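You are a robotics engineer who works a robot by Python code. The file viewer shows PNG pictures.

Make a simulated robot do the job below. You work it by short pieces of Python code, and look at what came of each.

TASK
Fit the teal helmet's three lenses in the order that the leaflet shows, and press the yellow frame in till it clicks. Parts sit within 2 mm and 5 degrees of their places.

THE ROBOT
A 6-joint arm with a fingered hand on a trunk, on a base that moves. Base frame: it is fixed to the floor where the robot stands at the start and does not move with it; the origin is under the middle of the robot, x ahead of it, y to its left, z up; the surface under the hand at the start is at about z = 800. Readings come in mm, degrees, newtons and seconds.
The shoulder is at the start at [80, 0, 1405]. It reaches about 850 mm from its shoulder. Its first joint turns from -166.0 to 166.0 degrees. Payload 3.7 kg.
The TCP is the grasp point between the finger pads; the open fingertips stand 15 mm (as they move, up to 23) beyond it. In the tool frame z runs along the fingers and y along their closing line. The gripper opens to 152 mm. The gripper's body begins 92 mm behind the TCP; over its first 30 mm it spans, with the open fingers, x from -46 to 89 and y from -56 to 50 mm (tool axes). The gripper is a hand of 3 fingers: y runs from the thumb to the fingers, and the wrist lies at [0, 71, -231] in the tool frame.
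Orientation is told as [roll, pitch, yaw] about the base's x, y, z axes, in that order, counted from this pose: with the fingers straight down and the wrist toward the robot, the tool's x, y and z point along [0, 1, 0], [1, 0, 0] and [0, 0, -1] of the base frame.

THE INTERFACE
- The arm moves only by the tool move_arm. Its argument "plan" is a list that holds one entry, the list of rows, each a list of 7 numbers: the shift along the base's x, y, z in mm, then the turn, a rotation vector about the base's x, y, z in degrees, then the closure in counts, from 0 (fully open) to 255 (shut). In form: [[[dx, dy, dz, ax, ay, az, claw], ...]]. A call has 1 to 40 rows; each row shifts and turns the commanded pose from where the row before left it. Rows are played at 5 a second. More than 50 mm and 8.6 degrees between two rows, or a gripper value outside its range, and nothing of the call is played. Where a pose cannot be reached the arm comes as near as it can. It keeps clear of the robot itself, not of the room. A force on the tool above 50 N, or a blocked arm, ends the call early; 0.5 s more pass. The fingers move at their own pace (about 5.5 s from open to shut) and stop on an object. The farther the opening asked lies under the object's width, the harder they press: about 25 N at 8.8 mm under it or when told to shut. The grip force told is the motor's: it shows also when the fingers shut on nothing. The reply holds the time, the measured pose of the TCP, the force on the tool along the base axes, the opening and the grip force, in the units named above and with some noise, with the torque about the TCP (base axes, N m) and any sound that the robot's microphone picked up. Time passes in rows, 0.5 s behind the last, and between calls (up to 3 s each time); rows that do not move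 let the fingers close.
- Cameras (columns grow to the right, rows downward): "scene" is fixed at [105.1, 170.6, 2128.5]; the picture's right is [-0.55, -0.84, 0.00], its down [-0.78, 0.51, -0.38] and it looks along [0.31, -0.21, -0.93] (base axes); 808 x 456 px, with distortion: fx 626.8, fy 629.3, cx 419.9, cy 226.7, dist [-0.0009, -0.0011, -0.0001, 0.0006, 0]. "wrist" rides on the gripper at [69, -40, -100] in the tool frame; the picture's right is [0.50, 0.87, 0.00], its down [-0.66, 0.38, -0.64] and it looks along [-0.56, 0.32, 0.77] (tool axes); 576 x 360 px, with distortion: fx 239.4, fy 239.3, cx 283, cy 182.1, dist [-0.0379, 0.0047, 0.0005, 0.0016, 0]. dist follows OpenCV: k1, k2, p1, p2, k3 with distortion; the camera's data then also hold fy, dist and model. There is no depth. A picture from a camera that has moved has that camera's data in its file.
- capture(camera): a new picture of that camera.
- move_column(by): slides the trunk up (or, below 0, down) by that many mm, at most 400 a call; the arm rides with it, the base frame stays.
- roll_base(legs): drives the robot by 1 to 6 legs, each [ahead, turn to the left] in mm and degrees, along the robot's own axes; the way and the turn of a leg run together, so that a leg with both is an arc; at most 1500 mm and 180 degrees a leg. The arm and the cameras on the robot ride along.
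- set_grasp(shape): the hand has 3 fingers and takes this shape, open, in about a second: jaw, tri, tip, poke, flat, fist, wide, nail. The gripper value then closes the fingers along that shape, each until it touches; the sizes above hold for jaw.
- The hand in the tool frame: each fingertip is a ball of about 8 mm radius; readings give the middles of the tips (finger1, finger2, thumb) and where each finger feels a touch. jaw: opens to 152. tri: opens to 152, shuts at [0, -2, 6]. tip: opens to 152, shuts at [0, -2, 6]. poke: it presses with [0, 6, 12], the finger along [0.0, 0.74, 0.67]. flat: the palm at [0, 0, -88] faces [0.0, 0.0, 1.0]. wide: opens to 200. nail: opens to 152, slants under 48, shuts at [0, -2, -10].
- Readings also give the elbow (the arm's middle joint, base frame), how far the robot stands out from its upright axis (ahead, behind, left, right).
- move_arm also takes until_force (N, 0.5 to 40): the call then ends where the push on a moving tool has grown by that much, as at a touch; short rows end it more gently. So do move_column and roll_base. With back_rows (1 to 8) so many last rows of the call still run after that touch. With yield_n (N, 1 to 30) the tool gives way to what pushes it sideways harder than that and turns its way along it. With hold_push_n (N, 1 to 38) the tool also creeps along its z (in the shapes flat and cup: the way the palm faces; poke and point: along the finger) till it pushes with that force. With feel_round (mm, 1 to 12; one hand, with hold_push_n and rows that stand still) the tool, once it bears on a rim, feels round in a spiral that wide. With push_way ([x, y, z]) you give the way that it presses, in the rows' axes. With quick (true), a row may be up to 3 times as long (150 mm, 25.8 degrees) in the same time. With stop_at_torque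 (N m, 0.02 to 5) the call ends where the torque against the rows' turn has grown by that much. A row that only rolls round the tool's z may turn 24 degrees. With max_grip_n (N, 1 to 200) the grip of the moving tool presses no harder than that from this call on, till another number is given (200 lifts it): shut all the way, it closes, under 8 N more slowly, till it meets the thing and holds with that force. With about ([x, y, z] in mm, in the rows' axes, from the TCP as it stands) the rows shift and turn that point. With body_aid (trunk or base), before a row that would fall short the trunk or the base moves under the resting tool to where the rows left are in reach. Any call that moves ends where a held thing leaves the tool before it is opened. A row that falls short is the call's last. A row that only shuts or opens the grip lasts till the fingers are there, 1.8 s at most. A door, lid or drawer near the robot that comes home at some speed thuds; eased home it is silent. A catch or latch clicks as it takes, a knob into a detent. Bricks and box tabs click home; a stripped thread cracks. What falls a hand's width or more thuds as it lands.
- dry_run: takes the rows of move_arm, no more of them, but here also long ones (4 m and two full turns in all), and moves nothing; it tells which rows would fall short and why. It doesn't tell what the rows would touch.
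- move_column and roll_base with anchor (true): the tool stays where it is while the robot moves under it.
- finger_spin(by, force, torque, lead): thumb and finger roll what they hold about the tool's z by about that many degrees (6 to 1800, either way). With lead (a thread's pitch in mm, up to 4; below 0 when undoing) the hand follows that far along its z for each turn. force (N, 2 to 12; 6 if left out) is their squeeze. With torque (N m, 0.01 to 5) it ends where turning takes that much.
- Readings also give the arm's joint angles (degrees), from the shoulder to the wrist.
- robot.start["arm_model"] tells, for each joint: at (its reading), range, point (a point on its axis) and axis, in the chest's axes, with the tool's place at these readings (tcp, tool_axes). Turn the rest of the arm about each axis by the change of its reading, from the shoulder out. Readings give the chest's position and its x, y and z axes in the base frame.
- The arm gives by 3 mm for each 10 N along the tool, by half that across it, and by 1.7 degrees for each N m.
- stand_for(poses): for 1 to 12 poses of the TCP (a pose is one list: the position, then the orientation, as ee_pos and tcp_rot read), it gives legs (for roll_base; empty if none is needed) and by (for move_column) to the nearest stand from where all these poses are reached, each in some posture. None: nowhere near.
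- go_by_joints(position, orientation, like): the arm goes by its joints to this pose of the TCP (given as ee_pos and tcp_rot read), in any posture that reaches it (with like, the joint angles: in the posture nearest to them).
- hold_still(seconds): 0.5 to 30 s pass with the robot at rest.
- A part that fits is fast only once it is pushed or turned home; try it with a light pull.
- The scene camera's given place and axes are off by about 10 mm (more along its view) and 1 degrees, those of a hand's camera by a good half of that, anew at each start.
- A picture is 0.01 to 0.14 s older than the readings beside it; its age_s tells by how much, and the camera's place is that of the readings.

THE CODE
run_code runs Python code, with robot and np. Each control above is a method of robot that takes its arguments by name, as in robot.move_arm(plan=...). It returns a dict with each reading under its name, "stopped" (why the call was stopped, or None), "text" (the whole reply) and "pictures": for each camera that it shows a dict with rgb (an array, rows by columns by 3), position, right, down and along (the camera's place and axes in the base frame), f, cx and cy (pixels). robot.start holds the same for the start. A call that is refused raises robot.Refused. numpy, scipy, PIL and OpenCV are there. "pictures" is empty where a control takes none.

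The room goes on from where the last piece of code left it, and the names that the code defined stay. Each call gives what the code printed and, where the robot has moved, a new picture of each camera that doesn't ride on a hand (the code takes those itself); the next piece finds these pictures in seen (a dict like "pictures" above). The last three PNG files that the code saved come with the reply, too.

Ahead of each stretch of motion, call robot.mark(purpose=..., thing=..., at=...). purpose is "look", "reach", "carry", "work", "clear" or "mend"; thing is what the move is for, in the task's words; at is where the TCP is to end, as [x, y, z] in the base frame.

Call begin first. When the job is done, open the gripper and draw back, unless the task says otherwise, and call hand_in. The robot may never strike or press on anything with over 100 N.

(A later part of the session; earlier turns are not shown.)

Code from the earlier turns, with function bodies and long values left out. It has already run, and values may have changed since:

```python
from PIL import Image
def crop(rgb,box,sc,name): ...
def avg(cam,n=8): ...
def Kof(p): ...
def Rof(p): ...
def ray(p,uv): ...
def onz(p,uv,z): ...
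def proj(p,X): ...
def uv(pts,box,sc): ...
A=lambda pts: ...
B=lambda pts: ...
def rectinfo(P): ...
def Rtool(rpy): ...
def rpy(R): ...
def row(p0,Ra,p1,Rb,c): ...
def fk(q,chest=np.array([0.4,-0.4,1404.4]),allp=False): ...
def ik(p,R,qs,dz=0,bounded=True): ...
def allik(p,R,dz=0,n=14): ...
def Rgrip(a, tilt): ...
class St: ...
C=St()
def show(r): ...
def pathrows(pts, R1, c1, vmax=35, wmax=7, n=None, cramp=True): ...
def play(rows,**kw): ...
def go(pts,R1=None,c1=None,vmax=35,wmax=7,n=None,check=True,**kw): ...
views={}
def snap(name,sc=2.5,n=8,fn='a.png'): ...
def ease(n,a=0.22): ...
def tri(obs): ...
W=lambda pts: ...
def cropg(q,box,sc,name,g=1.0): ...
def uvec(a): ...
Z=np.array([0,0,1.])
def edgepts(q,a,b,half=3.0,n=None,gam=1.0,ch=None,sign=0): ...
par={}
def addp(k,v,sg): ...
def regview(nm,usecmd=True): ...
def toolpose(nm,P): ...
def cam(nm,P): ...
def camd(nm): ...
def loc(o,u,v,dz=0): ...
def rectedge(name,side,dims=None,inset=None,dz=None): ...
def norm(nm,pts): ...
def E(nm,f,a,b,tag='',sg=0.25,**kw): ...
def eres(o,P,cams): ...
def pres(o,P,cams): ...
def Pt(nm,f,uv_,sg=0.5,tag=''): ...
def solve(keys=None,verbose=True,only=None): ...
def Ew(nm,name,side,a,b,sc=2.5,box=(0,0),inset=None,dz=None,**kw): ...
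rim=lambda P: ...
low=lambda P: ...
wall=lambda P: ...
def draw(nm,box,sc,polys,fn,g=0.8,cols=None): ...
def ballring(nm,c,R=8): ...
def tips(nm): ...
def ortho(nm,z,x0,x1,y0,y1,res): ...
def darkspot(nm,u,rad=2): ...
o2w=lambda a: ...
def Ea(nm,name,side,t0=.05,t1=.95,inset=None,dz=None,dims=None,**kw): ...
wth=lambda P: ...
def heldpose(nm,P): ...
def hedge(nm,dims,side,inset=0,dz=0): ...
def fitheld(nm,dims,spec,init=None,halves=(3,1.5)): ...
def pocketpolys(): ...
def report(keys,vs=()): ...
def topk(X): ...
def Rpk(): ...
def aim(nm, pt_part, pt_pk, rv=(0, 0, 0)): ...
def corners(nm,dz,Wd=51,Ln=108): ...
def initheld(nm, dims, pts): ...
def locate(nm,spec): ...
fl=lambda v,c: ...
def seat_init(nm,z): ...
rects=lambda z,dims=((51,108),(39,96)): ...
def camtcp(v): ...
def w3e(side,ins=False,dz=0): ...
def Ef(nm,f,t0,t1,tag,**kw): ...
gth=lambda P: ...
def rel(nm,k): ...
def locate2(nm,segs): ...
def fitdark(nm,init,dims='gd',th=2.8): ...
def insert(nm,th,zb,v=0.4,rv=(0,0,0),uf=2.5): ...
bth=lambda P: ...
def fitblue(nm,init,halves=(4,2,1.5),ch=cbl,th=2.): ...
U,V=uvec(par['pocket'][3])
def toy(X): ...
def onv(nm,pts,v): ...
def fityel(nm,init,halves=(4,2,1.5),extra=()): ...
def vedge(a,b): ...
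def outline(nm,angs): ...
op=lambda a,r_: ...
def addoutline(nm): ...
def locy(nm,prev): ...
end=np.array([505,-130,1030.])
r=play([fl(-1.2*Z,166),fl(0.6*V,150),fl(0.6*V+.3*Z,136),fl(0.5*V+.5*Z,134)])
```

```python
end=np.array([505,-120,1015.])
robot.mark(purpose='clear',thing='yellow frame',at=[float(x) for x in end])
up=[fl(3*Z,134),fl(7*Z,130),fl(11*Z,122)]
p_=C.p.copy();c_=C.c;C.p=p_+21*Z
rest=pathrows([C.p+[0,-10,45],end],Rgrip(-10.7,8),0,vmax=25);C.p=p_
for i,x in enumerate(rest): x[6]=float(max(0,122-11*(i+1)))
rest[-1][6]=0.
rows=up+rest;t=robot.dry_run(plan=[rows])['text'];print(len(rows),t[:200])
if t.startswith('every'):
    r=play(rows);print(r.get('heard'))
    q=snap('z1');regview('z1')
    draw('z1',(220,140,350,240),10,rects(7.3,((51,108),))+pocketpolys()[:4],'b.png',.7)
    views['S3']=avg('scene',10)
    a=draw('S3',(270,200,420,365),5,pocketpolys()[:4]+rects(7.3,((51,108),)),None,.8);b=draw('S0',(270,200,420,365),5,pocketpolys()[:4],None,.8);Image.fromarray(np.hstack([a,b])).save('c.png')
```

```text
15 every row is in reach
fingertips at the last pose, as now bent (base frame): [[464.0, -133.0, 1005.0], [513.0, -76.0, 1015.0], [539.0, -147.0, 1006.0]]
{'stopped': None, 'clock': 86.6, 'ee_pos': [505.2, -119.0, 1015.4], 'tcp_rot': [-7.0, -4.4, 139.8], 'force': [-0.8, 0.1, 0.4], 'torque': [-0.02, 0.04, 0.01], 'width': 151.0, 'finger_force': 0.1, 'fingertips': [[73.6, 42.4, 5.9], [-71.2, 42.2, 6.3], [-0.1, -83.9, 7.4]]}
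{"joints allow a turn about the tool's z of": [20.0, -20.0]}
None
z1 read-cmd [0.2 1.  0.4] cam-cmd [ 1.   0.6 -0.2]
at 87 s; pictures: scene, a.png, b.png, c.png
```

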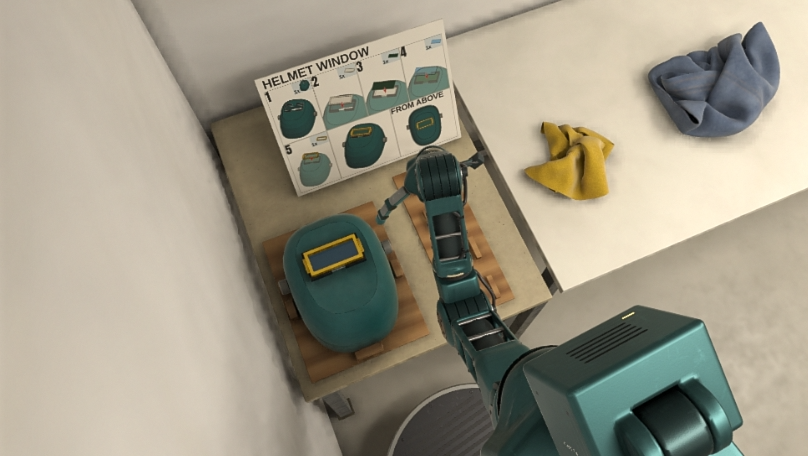

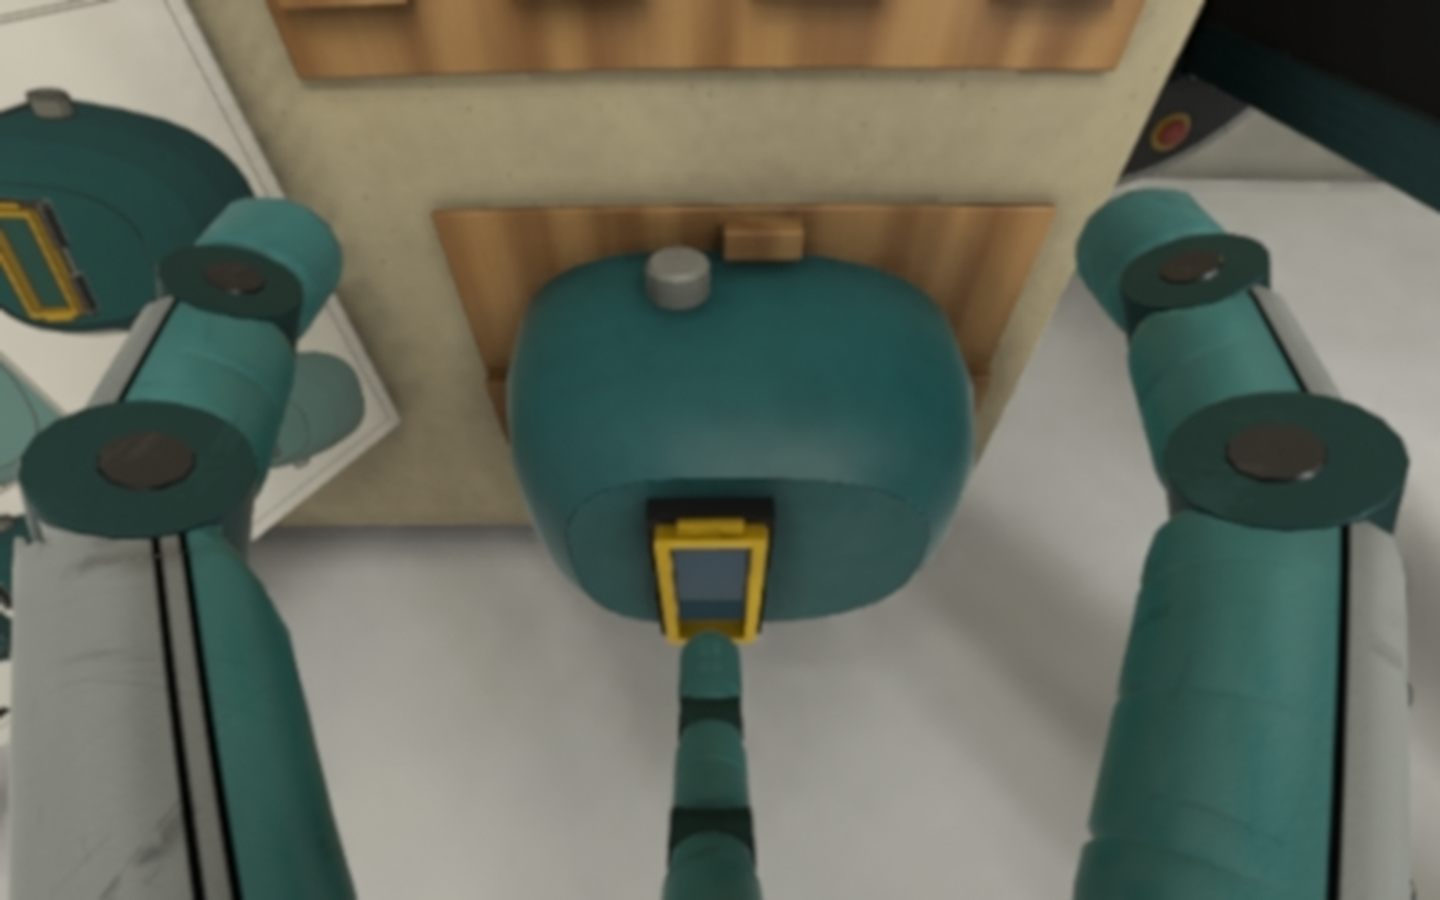

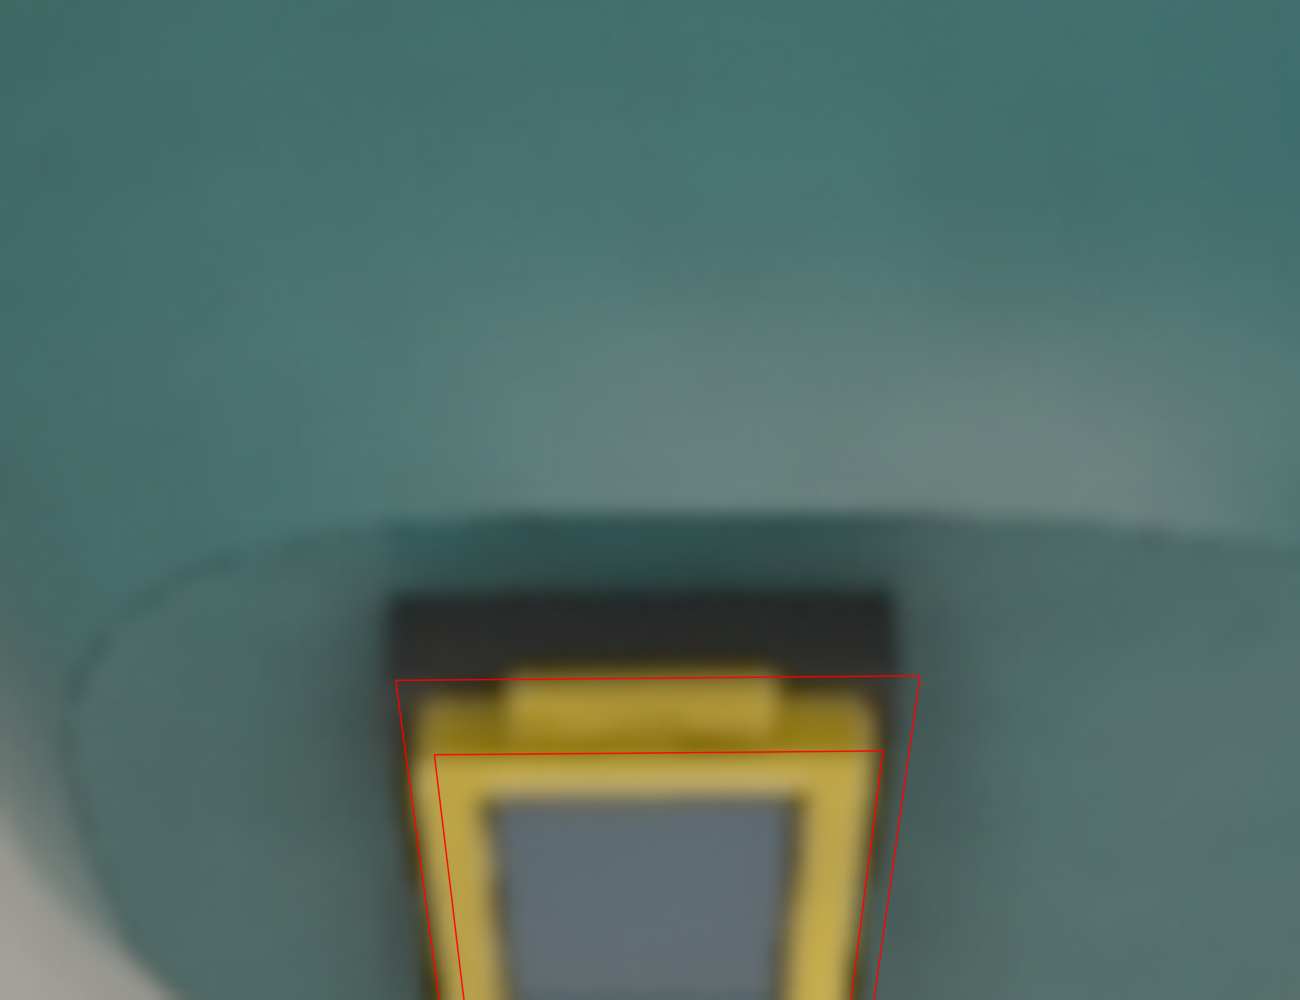

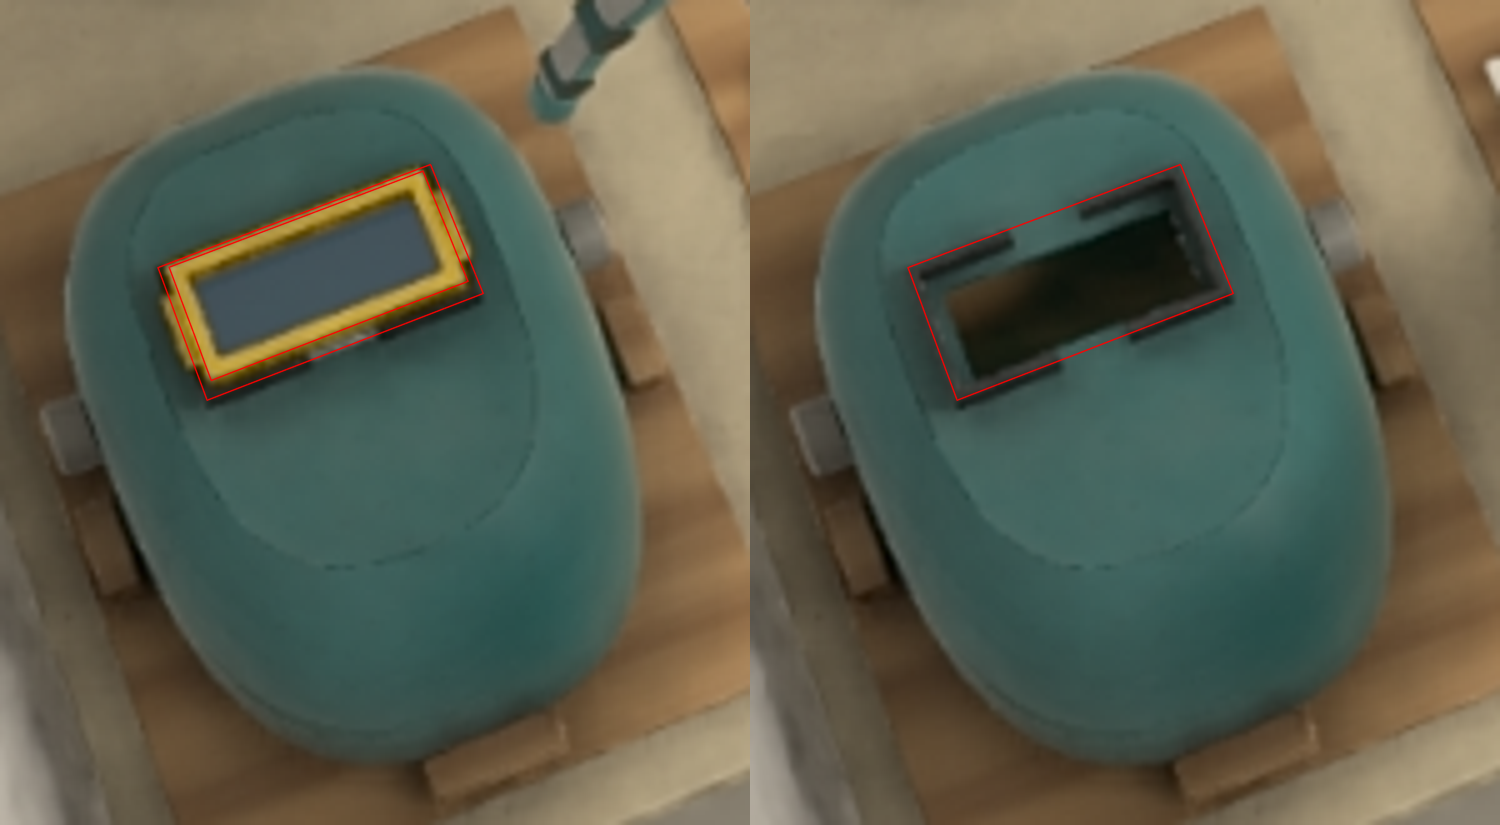

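Request:
hand_in()

```text
Handed in.
```

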